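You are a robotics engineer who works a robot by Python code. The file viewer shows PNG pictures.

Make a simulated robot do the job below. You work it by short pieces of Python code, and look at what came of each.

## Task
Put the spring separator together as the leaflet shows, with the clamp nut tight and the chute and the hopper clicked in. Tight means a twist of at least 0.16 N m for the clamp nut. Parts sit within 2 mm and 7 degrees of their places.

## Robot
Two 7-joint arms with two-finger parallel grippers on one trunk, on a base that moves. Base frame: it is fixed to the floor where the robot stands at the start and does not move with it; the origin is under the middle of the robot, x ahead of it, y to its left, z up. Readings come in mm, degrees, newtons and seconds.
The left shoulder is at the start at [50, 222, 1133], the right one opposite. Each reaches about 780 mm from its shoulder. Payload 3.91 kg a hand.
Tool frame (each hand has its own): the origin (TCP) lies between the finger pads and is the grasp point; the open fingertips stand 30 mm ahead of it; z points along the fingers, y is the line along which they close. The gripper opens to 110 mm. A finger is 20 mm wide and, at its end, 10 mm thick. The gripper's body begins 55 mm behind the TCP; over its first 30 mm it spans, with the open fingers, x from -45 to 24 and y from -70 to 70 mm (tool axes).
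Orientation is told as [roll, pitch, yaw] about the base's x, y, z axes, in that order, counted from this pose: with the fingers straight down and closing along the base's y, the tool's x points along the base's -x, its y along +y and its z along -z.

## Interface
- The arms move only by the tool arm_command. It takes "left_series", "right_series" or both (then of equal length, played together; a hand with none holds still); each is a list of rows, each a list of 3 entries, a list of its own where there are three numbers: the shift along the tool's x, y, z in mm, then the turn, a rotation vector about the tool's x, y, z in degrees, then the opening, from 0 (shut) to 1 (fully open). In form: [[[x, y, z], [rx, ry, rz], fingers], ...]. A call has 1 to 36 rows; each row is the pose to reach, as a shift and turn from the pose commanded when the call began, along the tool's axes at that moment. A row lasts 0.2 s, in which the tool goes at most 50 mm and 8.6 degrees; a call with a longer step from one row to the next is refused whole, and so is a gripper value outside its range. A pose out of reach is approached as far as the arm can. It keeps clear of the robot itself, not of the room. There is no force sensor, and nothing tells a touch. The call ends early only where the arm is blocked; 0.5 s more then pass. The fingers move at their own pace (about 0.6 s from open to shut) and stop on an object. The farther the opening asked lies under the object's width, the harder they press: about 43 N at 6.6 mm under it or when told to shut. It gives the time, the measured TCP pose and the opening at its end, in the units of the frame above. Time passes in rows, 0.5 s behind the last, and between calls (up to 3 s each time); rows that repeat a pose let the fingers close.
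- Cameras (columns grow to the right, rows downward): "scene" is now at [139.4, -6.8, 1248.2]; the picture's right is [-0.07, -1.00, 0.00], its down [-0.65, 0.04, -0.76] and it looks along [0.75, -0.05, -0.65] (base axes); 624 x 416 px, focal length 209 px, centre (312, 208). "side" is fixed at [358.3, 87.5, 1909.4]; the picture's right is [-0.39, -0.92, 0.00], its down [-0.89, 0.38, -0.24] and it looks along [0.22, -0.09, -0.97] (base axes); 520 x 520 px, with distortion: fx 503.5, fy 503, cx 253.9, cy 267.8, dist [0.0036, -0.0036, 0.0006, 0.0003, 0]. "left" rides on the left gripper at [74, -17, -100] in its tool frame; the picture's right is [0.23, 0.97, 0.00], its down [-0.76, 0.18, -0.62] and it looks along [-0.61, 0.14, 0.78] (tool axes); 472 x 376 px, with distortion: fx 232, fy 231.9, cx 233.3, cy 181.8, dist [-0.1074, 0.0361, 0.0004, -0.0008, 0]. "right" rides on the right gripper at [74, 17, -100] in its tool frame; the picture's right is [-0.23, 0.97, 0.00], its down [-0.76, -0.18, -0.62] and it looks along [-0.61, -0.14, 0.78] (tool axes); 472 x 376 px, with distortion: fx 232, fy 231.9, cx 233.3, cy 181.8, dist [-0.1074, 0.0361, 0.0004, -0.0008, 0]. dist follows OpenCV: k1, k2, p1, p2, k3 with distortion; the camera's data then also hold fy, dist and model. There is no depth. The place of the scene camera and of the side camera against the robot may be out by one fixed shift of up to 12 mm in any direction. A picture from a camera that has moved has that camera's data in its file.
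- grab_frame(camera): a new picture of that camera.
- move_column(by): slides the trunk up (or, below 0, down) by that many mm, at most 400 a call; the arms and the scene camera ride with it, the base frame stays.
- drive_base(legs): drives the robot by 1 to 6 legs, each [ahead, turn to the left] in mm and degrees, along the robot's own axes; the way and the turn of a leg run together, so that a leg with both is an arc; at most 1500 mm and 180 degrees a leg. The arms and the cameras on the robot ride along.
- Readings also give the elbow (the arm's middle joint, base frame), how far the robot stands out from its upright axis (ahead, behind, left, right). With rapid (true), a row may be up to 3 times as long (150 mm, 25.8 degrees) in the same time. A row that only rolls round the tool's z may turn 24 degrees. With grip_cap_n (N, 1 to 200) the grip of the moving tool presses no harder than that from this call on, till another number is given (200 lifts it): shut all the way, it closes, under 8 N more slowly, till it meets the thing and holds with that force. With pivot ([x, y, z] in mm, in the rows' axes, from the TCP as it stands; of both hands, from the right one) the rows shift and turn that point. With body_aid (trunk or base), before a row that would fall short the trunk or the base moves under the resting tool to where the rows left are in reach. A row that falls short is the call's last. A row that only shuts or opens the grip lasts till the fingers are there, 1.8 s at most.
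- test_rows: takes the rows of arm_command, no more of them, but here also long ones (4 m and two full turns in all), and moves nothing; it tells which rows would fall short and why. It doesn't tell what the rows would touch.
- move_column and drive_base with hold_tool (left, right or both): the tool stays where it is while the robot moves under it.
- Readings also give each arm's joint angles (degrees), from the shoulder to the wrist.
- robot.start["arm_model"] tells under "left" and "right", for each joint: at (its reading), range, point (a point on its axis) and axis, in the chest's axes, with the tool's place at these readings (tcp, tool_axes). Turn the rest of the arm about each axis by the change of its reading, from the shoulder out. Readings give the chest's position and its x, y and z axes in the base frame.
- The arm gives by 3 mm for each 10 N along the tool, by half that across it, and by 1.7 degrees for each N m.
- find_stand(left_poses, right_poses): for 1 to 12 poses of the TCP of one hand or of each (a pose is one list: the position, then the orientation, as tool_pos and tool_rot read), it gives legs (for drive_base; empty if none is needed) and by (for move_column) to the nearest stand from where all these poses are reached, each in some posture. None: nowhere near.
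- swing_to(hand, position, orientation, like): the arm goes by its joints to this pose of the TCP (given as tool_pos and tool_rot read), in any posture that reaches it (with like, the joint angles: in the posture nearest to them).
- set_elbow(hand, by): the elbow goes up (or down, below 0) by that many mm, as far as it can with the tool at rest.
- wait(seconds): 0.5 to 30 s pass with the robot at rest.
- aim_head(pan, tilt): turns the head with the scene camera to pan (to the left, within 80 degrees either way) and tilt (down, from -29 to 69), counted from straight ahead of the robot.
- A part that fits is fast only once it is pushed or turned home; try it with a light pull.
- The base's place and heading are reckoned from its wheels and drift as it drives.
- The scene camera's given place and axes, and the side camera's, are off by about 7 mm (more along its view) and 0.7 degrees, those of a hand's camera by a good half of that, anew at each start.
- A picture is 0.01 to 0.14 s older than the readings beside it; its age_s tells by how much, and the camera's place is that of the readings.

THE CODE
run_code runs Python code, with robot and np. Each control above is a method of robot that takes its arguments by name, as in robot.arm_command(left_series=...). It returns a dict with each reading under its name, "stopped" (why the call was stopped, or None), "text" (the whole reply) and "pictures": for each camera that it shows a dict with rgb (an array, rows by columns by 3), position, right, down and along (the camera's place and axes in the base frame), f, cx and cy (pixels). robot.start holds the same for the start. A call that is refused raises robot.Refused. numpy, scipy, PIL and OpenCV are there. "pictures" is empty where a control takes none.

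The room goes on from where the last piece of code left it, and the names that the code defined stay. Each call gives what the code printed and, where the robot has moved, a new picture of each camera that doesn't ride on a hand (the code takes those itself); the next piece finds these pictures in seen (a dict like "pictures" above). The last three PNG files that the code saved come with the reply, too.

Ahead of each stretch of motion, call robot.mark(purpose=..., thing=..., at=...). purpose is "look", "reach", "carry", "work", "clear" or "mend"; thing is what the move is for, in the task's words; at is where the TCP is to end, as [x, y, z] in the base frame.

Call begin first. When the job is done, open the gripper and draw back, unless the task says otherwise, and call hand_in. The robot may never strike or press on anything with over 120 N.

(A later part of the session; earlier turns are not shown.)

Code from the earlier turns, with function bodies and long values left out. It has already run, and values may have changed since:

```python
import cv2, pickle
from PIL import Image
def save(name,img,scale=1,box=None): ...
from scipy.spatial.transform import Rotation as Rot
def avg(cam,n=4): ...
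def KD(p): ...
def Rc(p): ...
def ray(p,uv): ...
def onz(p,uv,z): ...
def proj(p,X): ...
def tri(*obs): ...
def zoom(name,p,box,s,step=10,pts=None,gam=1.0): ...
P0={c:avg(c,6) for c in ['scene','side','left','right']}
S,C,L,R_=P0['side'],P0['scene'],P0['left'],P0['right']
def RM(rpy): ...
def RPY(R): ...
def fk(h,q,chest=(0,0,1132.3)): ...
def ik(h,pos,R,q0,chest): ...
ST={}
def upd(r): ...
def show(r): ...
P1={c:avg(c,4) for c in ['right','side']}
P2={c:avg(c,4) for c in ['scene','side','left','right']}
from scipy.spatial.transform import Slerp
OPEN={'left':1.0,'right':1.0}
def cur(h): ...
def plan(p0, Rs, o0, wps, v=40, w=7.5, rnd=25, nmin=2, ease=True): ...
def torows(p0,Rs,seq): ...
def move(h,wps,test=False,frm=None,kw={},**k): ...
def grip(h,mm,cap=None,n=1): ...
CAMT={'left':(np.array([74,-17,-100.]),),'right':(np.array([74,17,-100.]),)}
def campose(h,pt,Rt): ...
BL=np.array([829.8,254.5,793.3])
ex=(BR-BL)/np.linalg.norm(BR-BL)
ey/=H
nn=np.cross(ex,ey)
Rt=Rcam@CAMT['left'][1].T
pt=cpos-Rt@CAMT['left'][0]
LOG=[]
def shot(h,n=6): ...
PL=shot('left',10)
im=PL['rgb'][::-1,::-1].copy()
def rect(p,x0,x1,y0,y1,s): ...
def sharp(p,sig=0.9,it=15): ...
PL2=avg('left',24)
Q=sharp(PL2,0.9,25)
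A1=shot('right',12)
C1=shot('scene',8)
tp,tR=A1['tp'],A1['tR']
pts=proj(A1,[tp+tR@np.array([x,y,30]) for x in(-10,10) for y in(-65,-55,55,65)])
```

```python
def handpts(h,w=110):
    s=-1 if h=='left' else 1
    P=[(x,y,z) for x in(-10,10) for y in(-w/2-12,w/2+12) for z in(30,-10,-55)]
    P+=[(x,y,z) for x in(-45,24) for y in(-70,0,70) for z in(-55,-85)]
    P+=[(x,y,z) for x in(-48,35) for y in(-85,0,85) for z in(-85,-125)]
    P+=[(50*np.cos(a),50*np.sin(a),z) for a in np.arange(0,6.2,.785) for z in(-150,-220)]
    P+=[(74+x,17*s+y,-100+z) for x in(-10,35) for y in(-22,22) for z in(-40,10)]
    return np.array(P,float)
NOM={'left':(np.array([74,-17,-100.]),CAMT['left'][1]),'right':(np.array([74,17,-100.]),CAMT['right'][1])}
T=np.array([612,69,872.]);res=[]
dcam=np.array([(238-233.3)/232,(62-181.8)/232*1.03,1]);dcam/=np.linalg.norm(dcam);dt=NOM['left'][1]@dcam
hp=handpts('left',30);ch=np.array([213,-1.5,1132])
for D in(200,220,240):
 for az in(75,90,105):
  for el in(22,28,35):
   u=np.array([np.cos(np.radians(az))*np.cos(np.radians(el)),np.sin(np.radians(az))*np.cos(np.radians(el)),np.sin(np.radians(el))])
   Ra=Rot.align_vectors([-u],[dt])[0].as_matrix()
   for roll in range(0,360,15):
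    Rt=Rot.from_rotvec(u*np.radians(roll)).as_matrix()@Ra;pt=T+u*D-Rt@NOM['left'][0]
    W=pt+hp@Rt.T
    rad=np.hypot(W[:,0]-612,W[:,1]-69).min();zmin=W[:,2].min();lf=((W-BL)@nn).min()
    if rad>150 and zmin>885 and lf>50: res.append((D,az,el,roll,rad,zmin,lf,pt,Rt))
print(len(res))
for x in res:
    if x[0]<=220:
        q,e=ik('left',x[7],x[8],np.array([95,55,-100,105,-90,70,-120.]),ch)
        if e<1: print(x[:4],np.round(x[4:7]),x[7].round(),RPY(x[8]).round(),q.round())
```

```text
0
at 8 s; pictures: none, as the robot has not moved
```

```python
res=[]
for vv in (62,90):
 dcam=np.array([(238-233.3)/232,(vv-181.8)/232*1.03,1]);dcam/=np.linalg.norm(dcam);dt=NOM['left'][1]@dcam
 for D in(220,240,260,280):
  for az in(75,90,105):
   for el in(22,28,35):
    u=np.array([np.cos(np.radians(az))*np.cos(np.radians(el)),np.sin(np.radians(az))*np.cos(np.radians(el)),np.sin(np.radians(el))])
    Ra=Rot.align_vectors([-u],[dt])[0].as_matrix()
    for roll in range(0,360,15):
     Rt=Rot.from_rotvec(u*np.radians(roll)).as_matrix()@Ra;pt=T+u*D-Rt@NOM['left'][0]
     W=pt+hp@Rt.T
     rr=np.hypot(W[:,0]-612,W[:,1]-69)
     rad=(rr-np.where(W[:,2]>935,150,110)).min();zmin=W[:,2].min();lf=((W-BL)@nn).min()
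     if rad>0 and zmin>880 and lf>35: res.append((D,az,el,roll,rad,zmin,lf,pt,Rt,vv))
print(len(res))
k=0
for x in sorted(res,key=lambda x:x[0]):
    q,e=ik('left',x[7],x[8],np.array([95,55,-100,105,-90,70,-120.]),ch)
    if e<1 and k<45: k+=1;print(x[9],x[:4],np.round(x[4:7]),x[7].round(),RPY(x[8]).round(),q.round())
```

```text
32
62 (260, 75, 35, 300) [ 14. 886. 127.] [647. 218. 911.] [-15.  64.  62.] [  71.   60.  -90.   80.  -28.   75. -109.]
62 (260, 75, 35, 315) [ 14. 889. 146.] [632. 220. 913.] [14. 64. 96.] [ 75.  64. -95.  87. -27.  69. -95.]
62 (260, 75, 35, 330) [  5. 885. 172.] [619. 220. 919.] [ 34.  57. 122.] [ 79.  68. -99.  94. -27.  64. -80.]
62 (260, 90, 35, 285) [ 14. 886. 184.] [607. 222. 911.] [-14.  65.  77.] [  74.   75.  -98.  101.  -24.   54. -107.]
62 (260, 90, 35, 300) [ 14. 889. 205.] [592. 220. 914.] [ 14.  64. 111.] [  78.   79. -103.  107.  -25.   49.  -92.]
62 (260, 90, 35, 315) [  4. 885. 232.] [579. 216. 919.] [ 34.  57. 137.] [  82.   82. -106.  113.  -28.   44.  -74.]
62 (260, 105, 35, 270) [ 14. 887. 242.] [566. 215. 911.] [-11.  65.  96.] [  79.   87. -110.  120.  -23.   32. -104.]
62 (260, 105, 35, 285) [ 13. 889. 254.] [552. 209. 914.] [ 17.  63. 130.] [  82.   90. -113.  125.  -28.   27.  -86.]
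62 (260, 105, 35, 300) [  4. 885. 266.] [541. 202. 920.] [ 36.  56. 155.] [  83.   93. -113.  131.  -37.   23.  -62.]
90 (260, 75, 35, 315) [  3. 889. 131.] [642. 208. 918.] [-10.  71.  69.] [  69.   61.  -89.   82.  -23.   73. -108.]
90 (260, 90, 35, 300) [  4. 888. 185.] [606. 211. 918.] [-12.  71.  81.] [  71.   75.  -97.  102.  -17.   52. -110.]
90 (260, 105, 35, 285) [  3. 890. 241.] [568. 204. 918.] [ -9.  71. 101.] [  76.   86. -108.  120.  -10.   30. -114.]
62 (280, 75, 35, 285) [ 23. 885. 121.] [665. 230. 923.] [-38.  59.  33.] [  71.   56.  -85.   72.  -30.   83. -123.]
62 (280, 75, 35, 300) [ 26. 897. 131.] [651. 234. 922.] [-15.  64.  62.] [  73.   61.  -90.   78.  -28.   78. -109.]
62 (280, 75, 35, 315) [ 25. 900. 150.] [637. 236. 925.] [14. 64. 96.] [ 76.  65. -95.  85. -26.  73. -95.]
62 (280, 75, 35, 330) [ 20. 896. 176.] [623. 236. 931.] [ 34.  57. 122.] [ 80.  69. -99.  92. -27.  68. -80.]
62 (280, 90, 35, 255) [ 20. 880. 172.] [635. 236. 926.] [-50.  49.  29.] [  71.   69.  -90.   90.  -27.   67. -132.]
62 (280, 90, 35, 270) [ 23. 885. 178.] [621. 238. 923.] [-37.  59.  48.] [  74.   73.  -94.   94.  -25.   62. -120.]
62 (280, 90, 35, 285) [ 26. 897. 191.] [607. 239. 922.] [-14.  65.  77.] [  77.   77.  -99.  100.  -24.   57. -107.]
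62 (280, 90, 35, 300) [ 25. 900. 213.] [592. 237. 925.] [ 14.  64. 111.] [  80.   81. -103.  106.  -24.   52.  -92.]
62 (280, 90, 35, 315) [ 20. 896. 240.] [579. 233. 931.] [ 34.  57. 137.] [  84.   84. -107.  112.  -28.   48.  -74.]
62 (280, 105, 35, 240) [ 20. 880. 227.] [590. 236. 926.] [-49.  50.  46.] [  78.   84. -103.  110.  -23.   45. -130.]
62 (280, 105, 35, 255) [ 24. 886. 237.] [576. 235. 923.] [-35.  60.  66.] [  81.   87. -108.  115.  -23.   41. -117.]
62 (280, 105, 35, 270) [ 26. 899. 253.] [561. 231. 922.] [-11.  65.  96.] [  84.   91. -112.  120.  -24.   36. -102.]
62 (280, 105, 35, 285) [ 24. 900. 265.] [548. 225. 925.] [ 17.  63. 130.] [  86.   94. -114.  125.  -29.   32.  -84.]
62 (280, 105, 35, 300) [ 19. 896. 277.] [537. 218. 931.] [ 36.  56. 155.] [  85.   97. -112.  131.  -38.   28.  -61.]
90 (280, 75, 35, 315) [ 17. 901. 135.] [647. 224. 929.] [-10.  71.  69.] [  71.   62.  -90.   80.  -22.   76. -108.]
90 (280, 75, 35, 330) [ 13. 899. 155.] [635. 225. 932.] [ 24.  67. 109.] [ 74.  66. -94.  87. -21.  69. -94.]
90 (280, 90, 35, 300) [ 17. 900. 192.] [606. 228. 929.] [-12.  71.  81.] [  74.   77.  -98.  101.  -17.   55. -109.]
90 (280, 90, 35, 315) [ 13. 899. 214.] [595. 226. 932.] [ 22.  68. 122.] [  78.   81. -103.  107.  -17.   49.  -95.]
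90 (280, 105, 35, 285) [ 17. 901. 252.] [564. 220. 929.] [ -9.  71. 101.] [  82.   90. -113.  121.  -13.   34. -111.]
90 (280, 105, 35, 300) [ 13. 899. 262.] [554. 216. 932.] [ 25.  67. 140.] [  86.   93. -117.  126.  -17.   27.  -93.]
at 8 s; pictures: none, as the robot has not moved
```

```python
dcam=np.array([(238-233.3)/232,(62-181.8)/232*1.03,1]);dcam/=np.linalg.norm(dcam);dt=NOM['left'][1]@dcam
az,el,roll,D=90,34,290,262
u=np.array([np.cos(np.radians(az))*np.cos(np.radians(el)),np.sin(np.radians(az))*np.cos(np.radians(el)),np.sin(np.radians(el))])
RW=Rot.from_rotvec(u*np.radians(roll)).as_matrix()@Rot.align_vectors([-u],[dt])[0].as_matrix();pW=T+u*D-RW@NOM['left'][0]
print(pW,RPY(RW))
p0,Rs=cur('left');sl=Slerp([0,1],Rot.from_matrix([Rs,RW]))
wps=[([730,160,1030],sl(.45).as_matrix(),80),([630,220,960],sl(.85).as_matrix(),50),(pW,RW,40)]
def check(h,wps,w=110,**k):
    p0,Rs=cur(h);q=np.array(ST['r'][h+'_joint angles']);ch=np.array(ST['r']['chest position'])
    for p,R,o in plan(p0,Rs,OPEN[h],wps,**k):
        W=p+handpts(h,o*110)@R.T;q,e=ik(h,p,R,q,ch)
        print(p.round(),RPY(R).round(),'zmin',W[:,2].min().round(),'leaf',((W-BL)@nn).min().round(),q.round(),fk(h,q,ch)[2][3].round())
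check('left',wps,rnd=60)
move('left',wps,test=True,rnd=60)
```

```text
[601.41441431 224.10017415 909.90106988] [-4.00252483 66.04791953 89.44039992]
[ 839.   65. 1045.] [  4. -23. -18.] zmin 1009.0 leaf 60.0 [ 101.   13.  -91.   59.  -96.   78. -150.] [ 552.  267. 1185.]
[ 825.   77. 1043.] [ -1. -20. -12.] zmin 1010.0 leaf 75.0 [ 100.   16.  -90.   61.  -93.   80. -146.] [ 550.  283. 1183.]
[ 811.   88. 1041.] [ -5. -16.  -6.] zmin 1004.0 leaf 90.0 [ 100.   19.  -88.   64.  -90.   82. -141.] [ 546.  300. 1180.]
[ 798.  100. 1039.] [ -9. -12.   0.] zmin 999.0 leaf 106.0 [  99.   22.  -87.   66.  -87.   84. -137.] [ 542.  316. 1176.]
[ 784.  112. 1037.] [-13.  -8.   5.] zmin 994.0 leaf 117.0 [  98.   26.  -86.   69.  -83.   85. -132.] [ 536.  333. 1171.]
[ 771.  124. 1036.] [-16.  -3.  10.] zmin 991.0 leaf 127.0 [  97.   30.  -85.   71.  -80.   86. -127.] [ 529.  350. 1166.]
[ 757.  136. 1033.] [-19.   2.  15.] zmin 986.0 leaf 136.0 [  96.   33.  -84.   74.  -76.   86. -123.] [ 521.  367. 1160.]
[ 743.  147. 1029.] [-21.   7.  19.] zmin 981.0 leaf 145.0 [  94.   37.  -83.   77.  -73.   86. -118.] [ 511.  384. 1152.]
[ 730.  157. 1024.] [-23.  12.  24.] zmin 975.0 leaf 154.0 [  92.   41.  -82.   79.  -69.   85. -114.] [ 500.  400. 1145.]
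[ 717.  167. 1018.] [-24.  17.  28.] zmin 969.0 leaf 161.0 [  90.   45.  -81.   82.  -66.   83. -110.] [ 488.  416. 1137.]
[ 703.  176. 1010.] [-25.  23.  32.] zmin 963.0 leaf 166.0 [  88.   49.  -80.   85.  -63.   82. -107.] [ 474.  431. 1129.]
[ 690.  184. 1002.] [-26.  28.  37.] zmin 956.0 leaf 169.0 [  86.   53.  -80.   88.  -59.   79. -103.] [ 459.  445. 1121.]
[677. 192. 993.] [-26.  34.  41.] zmin 949.0 leaf 172.0 [  83.   57.  -80.   90.  -56.   77. -101.] [ 442.  458. 1113.]
[664. 200. 984.] [-26.  39.  46.] zmin 942.0 leaf 175.0 [ 80.  60. -80.  93. -52.  74. -98.] [ 425.  470. 1107.]
[652. 206. 975.] [-25.  45.  51.] zmin 936.0 leaf 178.0 [ 77.  64. -80.  95. -48.  71. -97.] [ 408.  480. 1103.]
[642. 212. 966.] [-23.  50.  58.] zmin 931.0 leaf 180.0 [ 74.  67. -80.  97. -44.  67. -95.] [ 392.  488. 1099.]
[628. 218. 952.] [-20.  55.  65.] zmin 921.0 leaf 185.0 [ 71.  71. -81.  99. -40.  64. -96.] [ 373.  496. 1096.]
[615. 222. 934.] [-15.  60.  74.] zmin 906.0 leaf 188.0 [ 66.  74. -82. 101. -35.  59. -97.] [ 357.  501. 1093.]
[605. 224. 916.] [-7. 65. 85.] zmin 893.0 leaf 189.0 [ 62.  76. -83. 102. -30.  55. -99.] [ 346.  504. 1090.]
[601. 224. 910.] [-4. 66. 89.] zmin 888.0 leaf 190.0 [  60.   76.  -83.  102.  -27.   54. -100.] [ 342.  505. 1089.]
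20 rows: every row is in reach
at 8 s; pictures: scene, side
```

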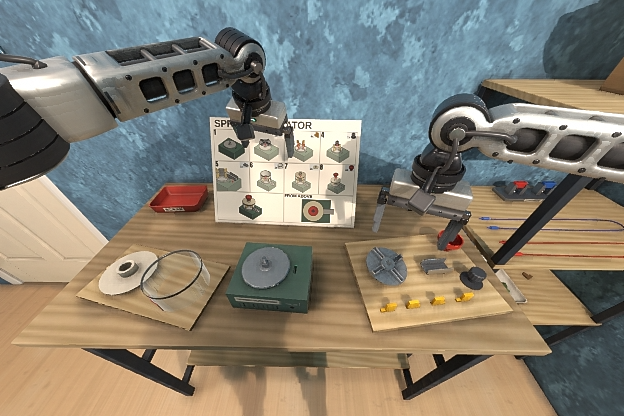

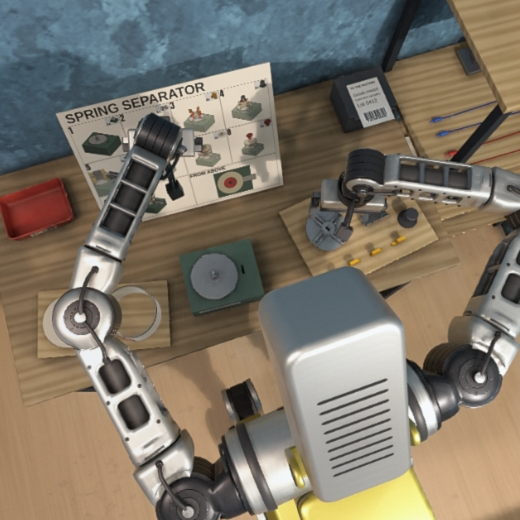

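```python
X=tri((S,(129.5,311)),(C,(205,207)),(C1,(171,274.5)));print('ring top',X)
assert X[0][2]<872
robot.mark(purpose='look',thing='spindle of the base',at=[float(x) for x in pW])
r=move('left',wps,rnd=60);show(r)
B1=shot('left',12);A2=shot('right',8);C2=shot('scene',8);S2=shot('side',8)
save('a.png',B1['rgb'],2)
zoom('b.png',B1,(160,10,320,140),8)
```

```text
ring top (array([613.1, 265.9, 858.7]), [4.5, 1.4, 3.6])
left rows 20 stopped None t 12.4 [601.7, 225.1, 909.2] [-3.7, 66.0, 89.9] w 40.0 err [ 0.3  1.  -0.7] q [56.1, 76.1, -78.6, 102.0, -28.9, 54.6, -98.9]
stopped None t 12.4
left [601.7, 225.1, 909.2] [-3.7, 66.0, 89.9] 40.0 [56.1, 76.1, -78.6, 102.0, -28.9, 54.6, -98.9] elb [340.5, 504.3, 1086.9]
right [613.3, -222.7, 969.9] [0.2, 0.1, -26.1] 110.0 [98.2, 55.8, -94.6, 114.4, -84.9, 89.9, -95.6] elb [446.7, -459.4, 1158.6]
chest [213.0, -1.9, 1133.0] base [217.8, -1.0, -0.1]
at 12 s; pictures: scene, side, a.png, b.png
```

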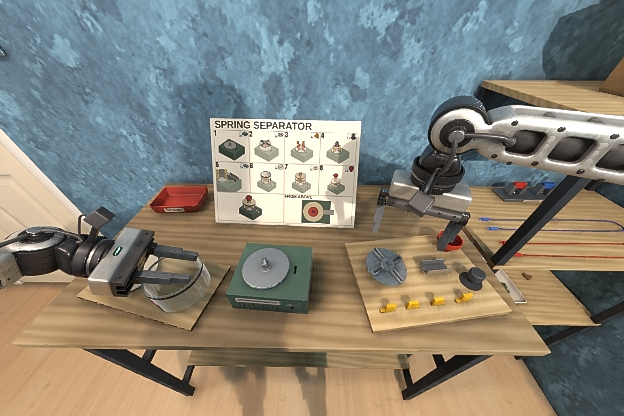

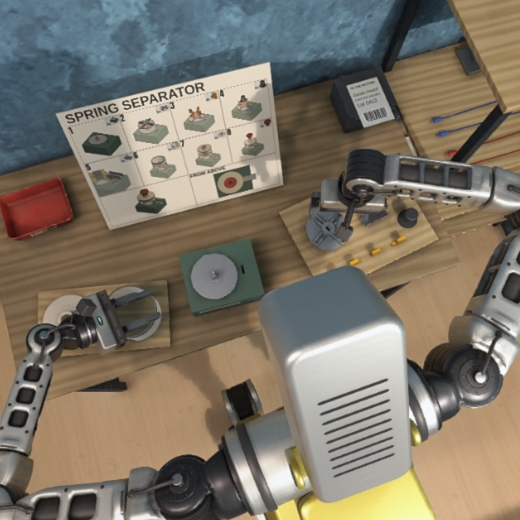

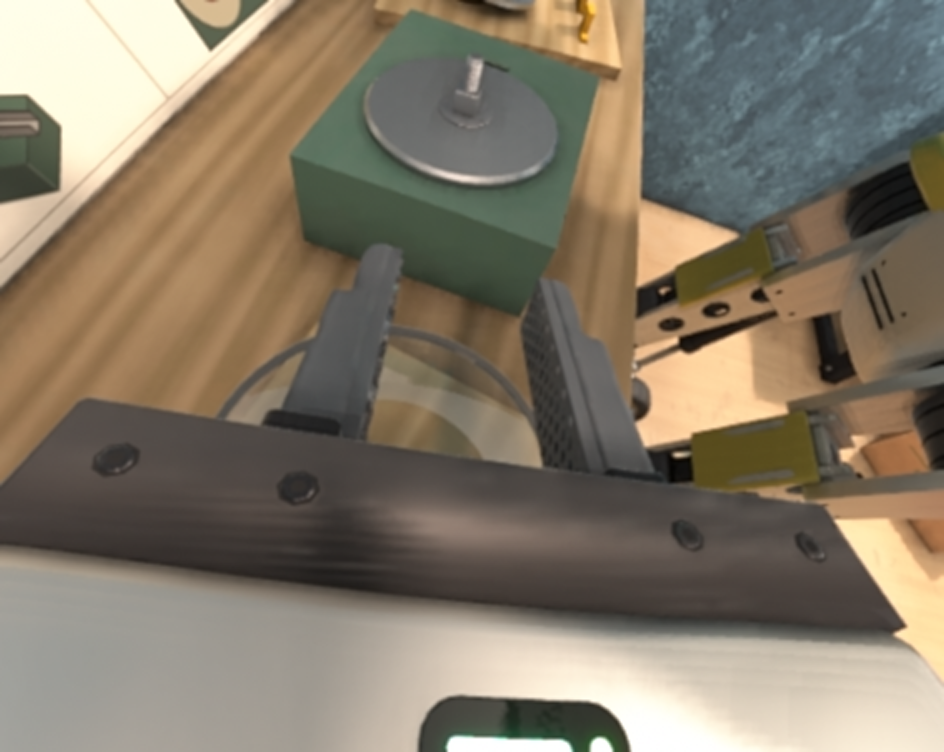

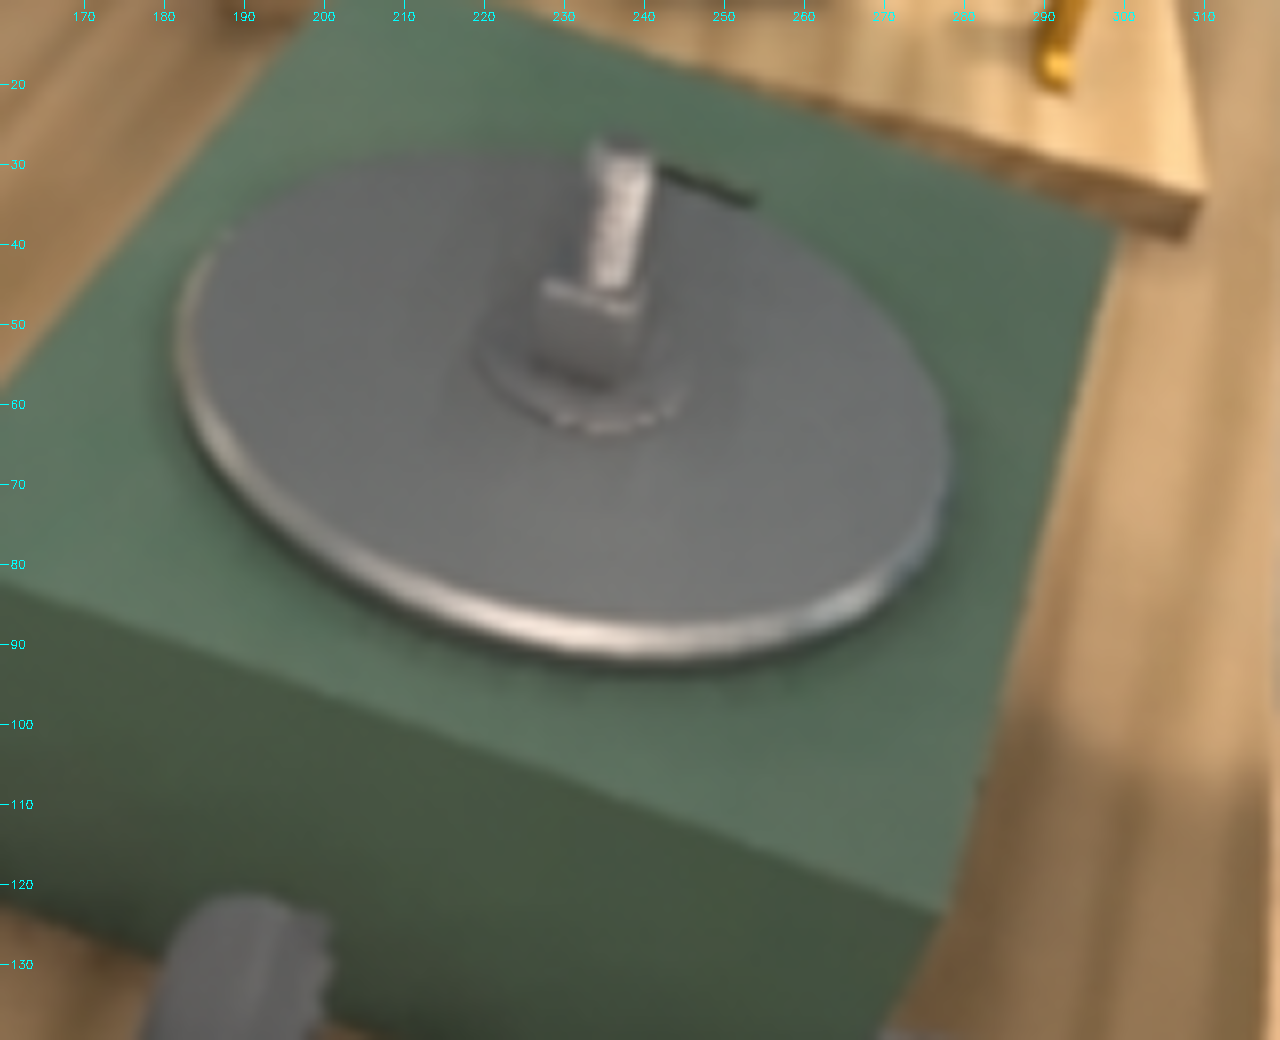

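```python
src='''
import numpy as np, cv2
from scipy.spatial.transform import Rotation as Rot
from scipy.optimize import least_squares
from scipy.ndimage import map_coordinates, gaussian_filter
PAR={};PRI={};VIEW={};OBS=[]
def par(n,v,s=1e3):
    PAR[n]=np.array(v,float);PRI[n]=(np.array(v,float),np.ones(np.shape(v))*np.array(s,float))
def rv(v): return cv2.Rodrigues(np.radians(np.asarray(v,float)))[0]
def Rz(a):
    a=np.radians(a);c,s=np.cos(a),np.sin(a);return np.array([[c,-s,0],[s,c,0],[0,0,1.]])
def camof(n,P=None):
    P=PAR if P is None else P
    v=VIEW[n];m=P['m_'+v['h']];e=P['v_'+n]
    R=rv(e[3:])@v['R'];t=v['t']+e[:3]
    if v['h'] in('left','right'):
        t=t+R@(v['mt']+m[:3]);R=R@rv(m[3:])@v['mR']
    else:
        t=t+R@m[:3];R=R@rv(m[3:])
    if v.get('pre'):
        o=P['odo'];R=Rz(o[2])@R;t=Rz(o[2])@t+[o[0],o[1],0]
    return t,R
def toolof(n,P=None):
    P=PAR if P is None else P
    v=VIEW[n];e=P['v_'+n];R=rv(e[3:])@v['R'];t=v['t']+e[:3]
    if v.get('pre'):
        o=P['odo'];R=Rz(o[2])@R;t=Rz(o[2])@t+[o[0],o[1],0]
    return t,R
def pj(n,X,P=None,cam=None):
    t,R=camof(n,P) if cam is None else cam;v=VIEW[n];K,D=v['K'],v['D']
    c=(np.atleast_2d(X)-t)@R;x=c[:,0]/c[:,2];y=c[:,1]/c[:,2];r=x*x+y*y;k=1+D[0]*r+D[1]*r*r
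    xd=x*k+2*D[2]*x*y+D[3]*(r+2*x*x);yd=y*k+D[2]*(r+2*y*y)+2*D[3]*x*y
    return np.c_[K[0,0]*xd+K[0,2],K[1,1]*yd+K[1,2]]
def vray(n,uv):
    t,R=camof(n);v=VIEW[n]
    x=cv2.undistortPointsIter(np.array([[uv]],float),v['K'],v['D'],None,None,(3,50,1e-9))[0,0]
    d=R@np.array([x[0],x[1],1.]);return t,d/np.linalg.norm(d)
def vz(n,uv,z):
    o,d=vray(n,uv);return o+d*(z-o[2])/d[2]
def vtri(*obs):
    A=np.zeros((3,3));b=np.zeros(3);rs=[]
    for n,uv in obs:
        o,d=vray(n,uv);M=np.eye(3)-np.outer(d,d);A+=M;b+=M@o;rs.append((o,M))
    X=np.linalg.solve(A,b); return X.round(2),[round(float(np.linalg.norm(M@(X-o))),1) for o,M in rs]
class Spy(dict):
    def __init__(s,d): s.d=d;s.used=set()
    def __getitem__(s,k): s.used.add(k);return s.d[k]
def ores(o,P):
    d=pj(o['v'],o['f'](P),P)-o['uv']
    return (d.ravel() if o.get('n') is None else (d*o['n']).sum(1))/o['s']
def addobs(o):
    OBS[:]=[q for q in OBS if (q['v'],q['tag'])!=(o['v'],o['tag'])]
    sp=Spy(PAR);ores(o,sp);o['dep']=sp.used;OBS.append(o)
def drop(v=None,tag=None):
    OBS[:]=[q for q in OBS if not((v is None or q['v']==v) and (tag is None or q['tag'].startswith(tag)))]
def pt(v,tag,f,uv,s=0.6): addobs(dict(v=v,tag=tag,f=f,uv=np.atleast_2d(np.array(uv,float)),s=s))
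def edge(v,tag,curve,ts,rng=2.5,s=0.5,thr=2.5,sign=0,mask=None):
    # curve(P,ts)->Nx3 ; finds the strongest colour edge along the normal
    ts=np.array(ts,float);a=pj(v,curve(PAR,ts));b=pj(v,curve(PAR,ts+1e-3));t=b-a;t/=np.linalg.norm(t,axis=1)[:,None];n=np.c_[-t[:,1],t[:,0]]
    im=VIEW[v]['f'];H,W=im.shape[:2];ds=np.arange(-rng-.5,rng+.51,.25)
    prof=0
    for k in(-.7,0,.7):
        q=a[:,None]+n[:,None]*ds[None,:,None]+k*t[:,None]
        prof=prof+np.stack([map_coordinates(im[...,c],[q[...,1],q[...,0]],order=3,mode='nearest',prefilter=False) for c in range(3)],-1)/3
    g=prof[:,4:]-prof[:,:-4];dd=ds[2:-2]
    G=np.linalg.norm(g,axis=2)/1.732 if sign==0 else sign*g.mean(2)
    i=G.argmax(1);ok=(i>0)&(i<len(dd)-1)&(G.max(1)>thr)&(a[:,0]>3)&(a[:,0]<W-4)&(a[:,1]>3)&(a[:,1]<H-4)
    if mask is not None: ok&=mask(a)
    i=np.clip(i,1,len(dd)-2);r=np.arange(len(i));y0,y1,y2=G[r,i-1],G[r,i],G[r,i+1]
    off=dd[i]+.25*.5*(y0-y2)/np.minimum(y0-2*y1+y2,-1e-9)
    if ok.sum()<2: drop(v,tag);return 0
    tk=ts[ok]
    addobs(dict(v=v,tag=tag,f=lambda P:curve(P,tk),uv=(a+n*off[:,None])[ok],n=n[ok],s=s*max(1,np.sqrt(ok.sum()/12.))))
    return int(ok.sum())
def solve(free=None,it=6,verbose=False,views=None):
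    obs=[o for o in OBS if views is None or o['v'] in views]
    used=set().union(*[o['dep'] for o in obs])
    names=[k for k in PAR if k in used and (free is None or k in free)];ix={};N=0
    obs=[o for o in obs if o['dep']&set(names)]
    for k in names: ix[k]=N;N+=PAR[k].size
    for _ in range(it):
        A=np.zeros((N,N));b=np.zeros(N)
        for k in names:
            s=slice(ix[k],ix[k]+PAR[k].size);w=1/PRI[k][1].ravel()**2;A[s,s]+=np.diag(w);b[s]+=w*(PRI[k][0]-PAR[k]).ravel()
        for o in obs:
            r=ores(o,PAR);cols=[];J=[]
            for k in o['dep']:
                if k not in ix: continue
                base=PAR[k]
                for j in range(base.size):
                    q=base.copy();q.flat[j]+=1e-3;PAR[k]=q;J.append((ores(o,PAR)-r)/1e-3);cols.append(ix[k]+j)
                PAR[k]=base
            J=np.array(J).T;px=np.abs(r*o['s']);c=1.0 if o.get('n') is None else 0.45
            w=1/(1+(px/(c*(4 if _<2 else 1)))**2) if o.get('n') is not None else 1/np.maximum(1,px/2)
            A[np.ix_(cols,cols)]+=J.T@(J*w[:,None]);b[cols]-=J.T@(w*r)
        d=np.linalg.solve(A,b)
        for k in names: PAR[k]=PAR[k]+d[ix[k]:ix[k]+PAR[k].size].reshape(PAR[k].shape)
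    Cv=np.linalg.inv(A);sd={k:np.sqrt(np.diag(Cv))[ix[k]:ix[k]+PAR[k].size] for k in names}
    if verbose:
        for k in names:
            if verbose is True or any(k.startswith(x) for x in verbose): print(k,PAR[k].round(2),'+-',sd[k].round(2))
    return sd
def report(v=None,lim=0):
    for o in OBS:
        if v is None or o['v']==v:
            r=ores(o,PAR)*o['s']
            if np.sqrt((r**2).mean())>lim: print(o['v'],o['tag'],len(r),(r.round(1) if len(r)<=8 and o.get('n') is None else ('mean %.2f rms %.2f'%(r.mean(),np.sqrt((r**2).mean())))))
'''
exec(src)
from scipy.ndimage import spline_filter
np.set_printoptions(suppress=True,linewidth=200)
for h in('left','right'):
    s=-1 if h=='left' else 1
    al=np.array([-0.6064,-0.1412*s,0.7825]);rt=np.array([-0.2268*s,0.9739,0]);al/=np.linalg.norm(al);rt-=al*(rt@al);rt/=np.linalg.norm(rt)
    NOM[h]=(np.array([74,17*s,-100.]),np.array([rt,np.cross(al,rt),al]).T)
    par('m_'+h,np.zeros(6),[3]*3+[.35]*3)
par('m_scene',np.zeros(6),[7,7,9,.6,.6,.6]);par('m_side',np.zeros(6),[8,8,10,.6,.6,.6]);par('odo',[0,0,0],[6,4,.4])
def addview(n,p,h=None,pre=False,w=None):
    h=h or p['h'];K,D=KD(p);v=dict(h=h,K=K,D=D,rgb=p['rgb'],pre=pre,w=p.get('w',w))
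    v['f']=np.stack([spline_filter(gaussian_filter(p['rgb'][...,c].astype(float),.5)) for c in range(3)],-1)
    if h in NOM:
        v['mt'],v['mR']=NOM[h];R=Rc(p)@v['mR'].T;t=p['position']-R@v['mt'];s=[.6]*3+[.12]*3
        if 'tp' in p:
            print(n,'cam-tool',(t-p['tp']).round(1),Rot.from_matrix(R@p['tR'].T).as_rotvec(degrees=True).round(2))
            t=(t+p['tp'])/2;R=Rot.from_matrix([R,p['tR']]).mean().as_matrix();s=[.45]*3+[.09]*3
    else: R=Rc(p);t=p['position'];s=[.6]*3+[.12]*3 if h=='scene' else [.01]*6
    v['R'],v['t']=R,np.array(t,float);VIEW[n]=v;par('v_'+n,np.zeros(6),s)
addview('L0',P0['left'],'left',True,110);addview('R0',P0['right'],'right',True,110);addview('C0',P0['scene'],'scene',True);addview('S0',P0['side'],'side')
addview('R1',P1['right'],'right',True,110);addview('L2',P2['left'],'left',w=110)
addview('A1',A1);addview('A2',A2);addview('B1',B1);addview('C2',C2);addview('S2',S2);addview('PL',PL)
def vzoom(name,v,box,s,curves=(),gam=1.0,step=10,obs=False,ret=False):
    im=VIEW[v]['rgb'][box[1]:box[3],box[0]:box[2]]
    if gam!=1: im=(255*(im/255.)**gam).astype(np.uint8)
    im=cv2.resize(im,None,fx=s,fy=s,interpolation=cv2.INTER_CUBIC).copy()
    f=lambda q:((q-box[:2]+.5)*s-.5)
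    for u in range((box[0]//step+1)*step,box[2],step):
        x=int((u-box[0]+.5)*s); cv2.line(im,(x,0),(x,8),(0,255,255),1); cv2.putText(im,str(u),(x-12,20),0,0.38,(0,255,255),1)
    for u in range((box[1]//step+1)*step,box[3],step):
        y=int((u-box[1]+.5)*s); cv2.line(im,(0,y),(8,y),(0,255,255),1); cv2.putText(im,str(u),(10,y+4),0,0.38,(0,255,255),1)
    cols=[(255,0,255),(0,255,0),(255,60,0),(0,160,255)]
    for X in curves:
        c=cols[0]
        if isinstance(X,tuple): X,c=X[0],cols[X[1]]
        X=np.atleast_2d(X)
        if len(X)>1: X=np.vstack([np.linspace(X[i],X[i+1],5) for i in range(len(X)-1)]) if len(X)<20 else X
        q=f(pj(v,X))
        if np.abs(q).max()>1e5: continue
        if len(X)==1: cv2.circle(im,tuple(int(x) for x in q[0]),2,c,-1)
        else: cv2.polylines(im,[(q*16).astype(np.int32)],False,c,1,cv2.LINE_AA,4)
    if obs:
        for o in OBS:
            if o['v']==v:
                for q in f(o['uv']): cv2.circle(im,tuple(int(round(x)) for x in q),2,(255,255,0),-1)
    if ret: return im
    Image.fromarray(im).save(name)
vzoom('a.png','A2',(0,0,472,240),3,step=20);vzoom('b.png','C2',(60,225,520,340),3,step=20);vzoom('c.png','L0',(0,0,472,240),3,step=20)
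```

```text
A1 cam-tool [ 1.2 -0.9  0.9] [-0.14 -0.02  0.03]
A2 cam-tool [ 1.2 -0.9  0.9] [-0.18 -0.1   0.03]
B1 cam-tool [-0.5  0.8 -0.3] [-0.03  0.04 -0.06]
PL cam-tool [ 0.3 -0.2  0.5] [-0.12 -0.04  0.06]
at 12 s; pictures: a.png, b.png, c.png
```

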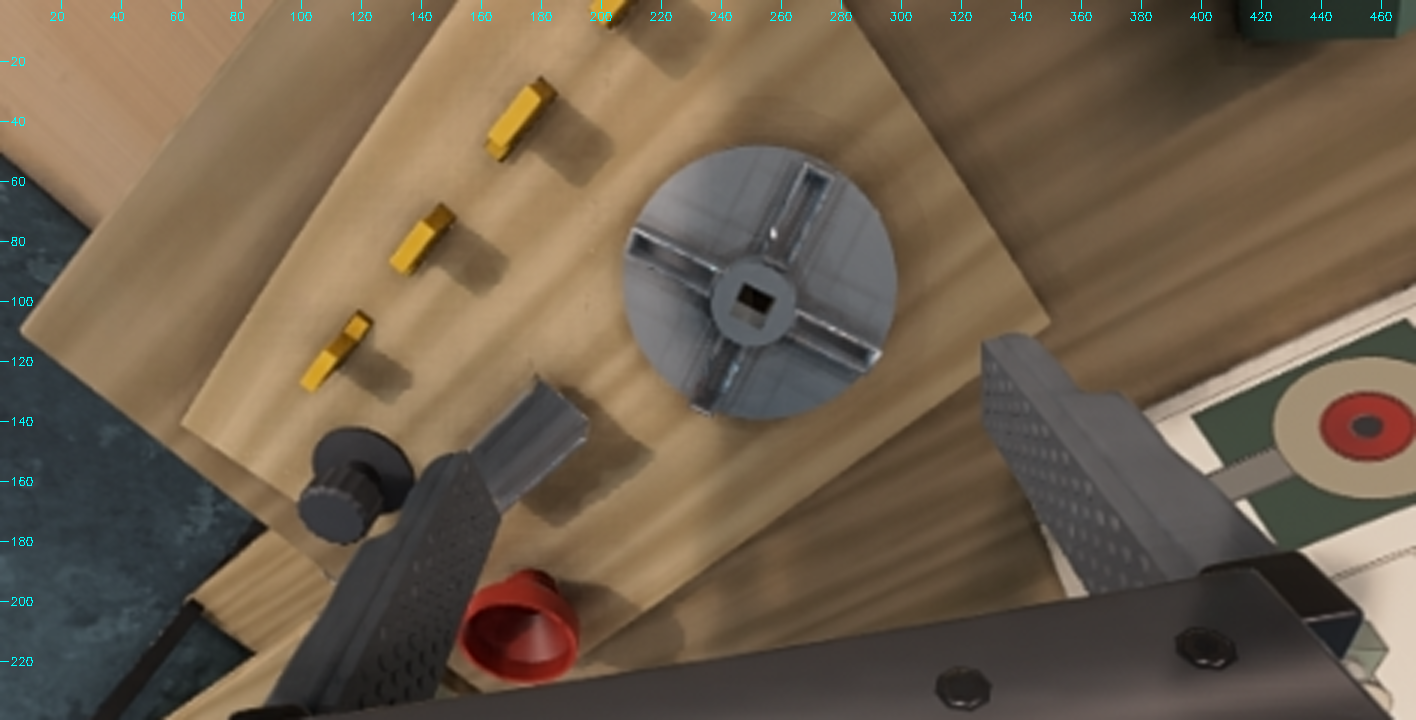

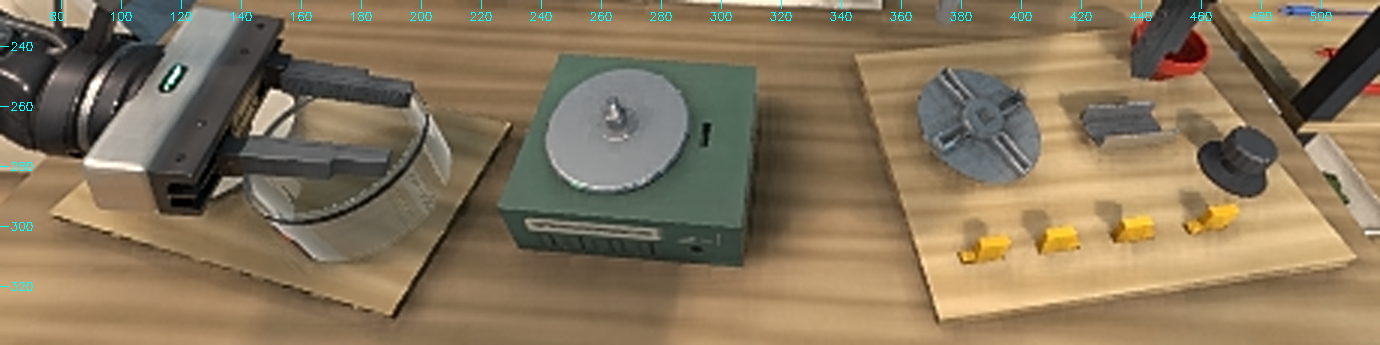

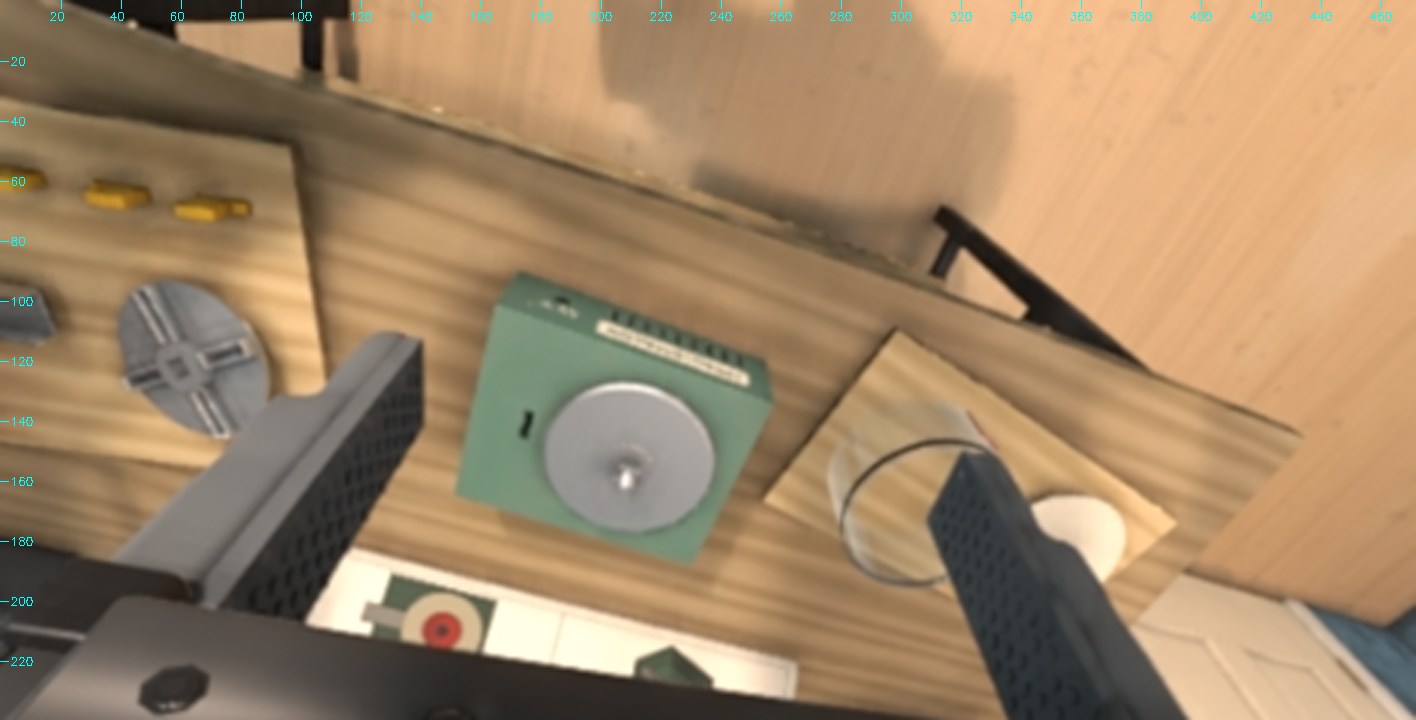

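```python
# base unit: frame at spindle axis, yaw; extents near, far, right, left ; top z
par('B',[612,69,-8,850]);par('Bext',[-72,72,-105,65]);par('ztab',[788.])
def Bw(P,L):
    B=P['B'];return np.atleast_2d(L)@Rz(B[2]).T+[B[0],B[1],B[3]]
def Bc(c,bot=False):
    def f(P):
        e=P['Bext'];X=Bw(P,[e[0] if c[0]=='N' else e[1],e[2] if c[1]=='R' else e[3],0])
        if bot: X[0,2]=P['ztab'][0]
        return X
    return f
for v,d in {'B1':dict(NL=(277.5,123.7),NR=(299.5,38.5),FL=(145.7,77),FR=(206,5)),'L2':dict(FR=(155,40.5),FL=(262,81.5)),
 'C2':dict(FL=(246,242.5),FR=(311.7,246.5),NL=(225.7,293.5),NR=(307.5,300)),'S2':dict(FL=(178.5,255),FR=(249.5,238)),
 'L0':dict(FL=(230.5,187.5),FR=(151,163.5),NL=(257.5,133.5),NR=(164.5,100.5)),'C0':dict(FL=(257.5,191.5),FR=(307.5,194),NL=(244.5,219),NR=(304,222.5))}.items():
    for c,uv in d.items(): pt(v,'B'+c,Bc(c),uv)
for v,c,uv in [('B1','FL',(152,119)),('B1','NL',(259,158)),('C2','NL',(232.5,307.3)),('C2','NR',(307.3,313)),('L0','NR',(172.5,90)),('C0','NR',(303.5,236.5)),('R0','NR',(397,126)),('A2','FR',(413,12))]:
    pt(v,'Bb'+c,Bc(c,True),uv,1.0)
par('tip',[42.])
for v,uv in [('S2',(213,273.5)),('C0',(271.5,196)),('L0',(208.3,161)),('B1',(237.7,28))]: pt(v,'tip',lambda P:Bw(P,[0,0,P['tip'][0]]),uv,1)
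# boards
par('KR',[605,-283,4,797,108,155]);par('KL',[640,330,-20,797,75,145])
def Kc(k,c):
    def f(P):
        K=P[k];return (Rz(K[2])@[K[4]*(-1 if c[0]=='N' else 1),K[5]*(-1 if c[1]=='R' else 1),0]+[K[0],K[1],K[3]])[None]
    return f
for v,d in {'S0':dict(NR=(438,238.3),FL=(278.5,212),NL=(323,294.5),FR=(390.3,159.3)),'C0':dict(NR=(452,234.5),FL=(333.5,196.5),NL=(351,245)),'R0':dict(NR=(189,157)),
  'L0':dict(NL=(96.5,48)),'A2':dict(FL=(349.5,107),NR=(60,141)),'C2':dict(FL=(344.5,243),NL=(372.5,330),NR=(511.5,310)),'L2':dict(FL=(104.5,54.5)),'B1':dict(NL=(310.3,34.3))}.items():
    for c,uv in d.items(): pt(v,'KR'+c,Kc('KR',c),uv,.8)
for v,d in {'S0':dict(FL=(38,291.3),FR=(167,279.3),NL=(37.5,358)),'C0':dict(NL=(132,226.5),NR=(218.5,244.5),FR=(245,210),FL=(169,197)),'L0':dict(NR=(298,109),FR=(254,166.5),NL=(391.5,173.5)),
  'L2':dict(FR=(290.5,65),FL=(396,143),NL=(465,84)),'C2':dict(NL=(76.5,295.5),NR=(190.5,329.5),FR=(230,265.5))}.items():
    for c,uv in d.items(): pt(v,'KL'+c,Kc('KL',c),uv,.8)
# fingertips (inner face corners)
par('fing',[10,30,0],[.3,.3,.5])
def Fc(v,sx,sy):
    def f(P):
        t,R=toolof(v,P);F=P['fing'];return (t+R@[sx*F[0],sy*(VIEW[v]['w']/2+F[2]),F[1]])[None]
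    return f
for (sx,sy),uv in {(1,1):(326.8,113),(-1,1):(327,140.5),(1,-1):(154.7,150),(-1,-1):(166.5,171)}.items(): pt('A2','F%d%d'%(sx,sy),Fc('A2',sx,sy),uv,1)
for (sx,sy),uv in {(1,-1):(140.5,113),(-1,-1):(140.5,141),(1,1):(321,150.5),(-1,1):(309,172.5)}.items(): pt('L0','F%d%d'%(sx,sy),Fc('L0',sx,sy),uv,1)
solve(verbose=['m_','odo','B','ztab','tip','K','fing'],it=8);report(lim=0.6)
```

```text
m_left [-4.11  1.43  4.65 -0.14 -0.27  0.07] +- [0.75 0.6  0.98 0.15 0.15 0.16]
m_right [-1.4  -3.17 -1.95  0.31  0.18  0.32] +- [0.87 0.77 1.07 0.22 0.24 0.18]
m_scene [ 7.79 -1.82 -2.56  0.32  0.32 -0.13] +- [1.95 2.66 1.87 0.28 0.2  0.18]
m_side [ 1.78 -3.28 -0.5   0.01  0.32 -0.02] +- [5.57 6.01 3.91 0.31 0.28 0.17]
odo [ 4.08 -1.16  0.02] +- [1.23 1.71 0.15]
B [617.13  62.18  -8.29 859.81] +- [0.96 1.38 0.19 1.02]
Bext [-63.35  64.64 -94.76  64.3 ] +- [0.93 0.94 1.23 1.21]
ztab [802.09] +- [1.42]
tip [34.82] +- [1.11]
KR [ 614.16 -289.21    3.43  810.55  108.88  149.34] +- [1.03 1.43 0.2  1.43 0.63 0.78]
KL [637.1  320.87 -17.49 806.99  73.37 143.09] +- [1.37 1.74 0.22 2.6  0.55 0.94]
fing [ 9.54 29.95  0.52] +- [0.2  0.29 0.38]
L2 BFL 2 [-0.1  0.9]
R0 BbNR 2 [-1.4 -0.4]
A2 BbFR 2 [0.8 0.3]
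S2 tip 2 [ 0.1 -1. ]
L0 tip 2 [-0.3  1.4]
B1 tip 2 [0.9 0.8]
C0 KRNR 2 [0.9 0.1]
L2 KLFL 2 [-0.4  1.3]
L2 KLNL 2 [-0.3 -1. ]
A2 F-1-1 2 [-0.3  1.1]
L0 F-11 2 [-0.6  0.9]
at 12 s; pictures: none, as the robot has not moved
```

```python
def line(fa,fb): return lambda P,t: fa(P)*(1-t[:,None])+fb(P)*t[:,None]
def circ(W,r,z):
    g=lambda a,P:a(P) if callable(a) else a
    return lambda P,t: W(P,np.c_[g(r,P)*np.cos(np.radians(t)),g(r,P)*np.sin(np.radians(t)),np.ones(len(t))*g(z,P)])
def seg(W,fa,fb):
    g=lambda a,P:np.array(a(P) if callable(a) else a,float)
    return lambda P,t: W(P,g(fa,P)*(1-t[:,None])+g(fb,P)*t[:,None])
def G(k,i=0): return lambda P:P[k][i]
def azim(v,W):
    c=camof(v)[0];o=W(PAR,[0,0,0])[0];xx=W(PAR,[1,0,0])[0]-o;yy=W(PAR,[0,1,0])[0]-o
    return np.degrees(np.arctan2((c-o)@yy,(c-o)@xx))
A360=np.linspace(0,360,120)
par('plat',[50,4])
def base_edges(v,which=('N','F','L','R'),mask=None,plat=True,rng=2):
    for w,(a,b) in dict(N=('NL','NR'),F=('FL','FR'),L=('NL','FL'),R=('NR','FR')).items():
        if w in which: edge(v,'eB'+w,line(Bc(a),Bc(b)),np.linspace(.06,.94,30),rng=rng,mask=mask)
    if plat:
        a=azim(v,Bw);edge(v,'ePlat',circ(Bw,G('plat'),G('plat',1)),a+180+np.linspace(-95,95,40),rng=rng,mask=mask)
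def board_edges(v,k,which,mask=None):
    for w,(a,b) in dict(N=('NL','NR'),F=('FL','FR'),L=('NL','FL'),R=('NR','FR')).items():
        if w in which: edge(v,'e'+k+w,line(Kc(k,a),Kc(k,b)),np.linspace(.04,.96,40),rng=1.5,mask=mask)
par('Ro',[627,-222,19,811],[1e3,1e3,1e3,1e3]);par('Rd',[45,4,14,14,5.5,11,4.7,44.5])  # disc r, disc top, hub r, hub top, half square, wall top, wall half width, wall end
def Row(P,L):
    B=P['Ro'];return np.atleast_2d(L)@Rz(B[2]).T+[B[0],B[1],P['KR'][3]]
for v,uv in [('A2',(250.5,101.3)),('R0',(305,186.3)),('S0',(328.3,227.5)),('C2',(388,262.3)),('L0',(60.5,122))]: pt(v,'hub',lambda P:Row(P,[0,0,P['Rd'][3]]),uv,1)
solve(it=4);print(PAR['Ro'],PAR['Rd'],PAR['KR'])
def rotor_curves(W):
    d=PAR['Rd'];c=[circ(W,d[0],d[1])(PAR,A360),circ(W,d[2],d[3])(PAR,A360),W(PAR,[[d[4]*a,d[4]*b,d[3]] for a,b in[(1,1),(1,-1),(-1,-1),(-1,1),(1,1)]])]
    for k in range(4): c.append((W(PAR,np.array([[d[2],d[6],d[5]],[d[7],d[6],d[5]],[d[7],-d[6],d[5]],[d[2],-d[6],d[5]]])@Rz(90*k).T),1))
    return c
for _ in range(2):
    for v in('B1','L0','L2','C2','S2'): base_edges(v,'FLR' if v in('B1',) else 'NFLR')
    board_edges('A2','KR','NFL',mask=lambda a:((a[:,0]<322)|(a[:,1]<105))&(a[:,1]<212));board_edges('R0','KR','RL',mask=lambda a:(a[:,1]<200)&((a[:,0]<300)|(a[:,1]>165)));board_edges('C2','KR','L');board_edges('S0','KR','FR')
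    solve(it=4)
solve(verbose=['m_','odo','B','ztab','tip','K','fing','plat'],it=3)
vzoom('a.png','A2',(195,35,315,150),10,rotor_curves(Row),gam=.8)
def base_curves(): return [np.vstack([Bc(c)(PAR) for c in('NL','NR','FR','FL','NL')]),circ(Bw,G('plat'),G('plat',1))(PAR,A360)]
vzoom('b.png','B1',(135,0,320,165),7,base_curves(),obs=True)
Image.fromarray(np.hstack([vzoom('','R0',(275,155,335,210),12,rotor_curves(Row),ret=True),vzoom('','C2',(358,238,418,293),12,rotor_curves(Row),ret=True)])).save('c.png')
```

```text
[ 629.4263071  -217.71021072   19.          811.        ] [45.          4.         14.         22.79389525  5.5        11.          4.7        44.5       ] [ 614.16003596 -289.41209393    3.44086389  810.37237319  108.9674697   149.38054653]
m_left [-3.89  1.42  4.74 -0.2  -0.33  0.13] +- [0.65 0.52 0.91 0.13 0.11 0.13]
m_right [-1.7  -3.01 -1.36  0.37  0.16  0.35] +- [0.74 0.6  0.99 0.16 0.19 0.15]
m_scene [ 8.73 -2.56 -3.15  0.27  0.28 -0.1 ] +- [1.61 2.12 1.44 0.23 0.17 0.16]
m_side [ 4.94 -5.93 -3.17 -0.11  0.2  -0.03] +- [4.2  4.91 2.69 0.25 0.21 0.14]
odo [ 3.16 -1.4   0.01] +- [0.98 1.52 0.13]
B [617.79  61.68  -8.41 859.69] +- [0.53 0.61 0.14 0.85]
Bext [-64.71  64.91 -95.    64.81] +- [0.34 0.29 0.32 0.28]
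ztab [801.77] +- [1.27]
tip [34.31] +- [0.89]
KR [ 614.39 -290.      3.52  809.95  109.74  149.82] +- [0.85 0.9  0.15 1.08 0.39 0.45]
KL [637.32 321.43 -17.51 806.58  73.46 143.63] +- [1.15 1.43 0.2  2.14 0.5  0.8 ]
fing [ 9.53 29.97  0.43] +- [0.2  0.29 0.36]
plat [49.63  6.14] +- [0.26 0.38]
at 12 s; pictures: a.png, b.png, c.png
```

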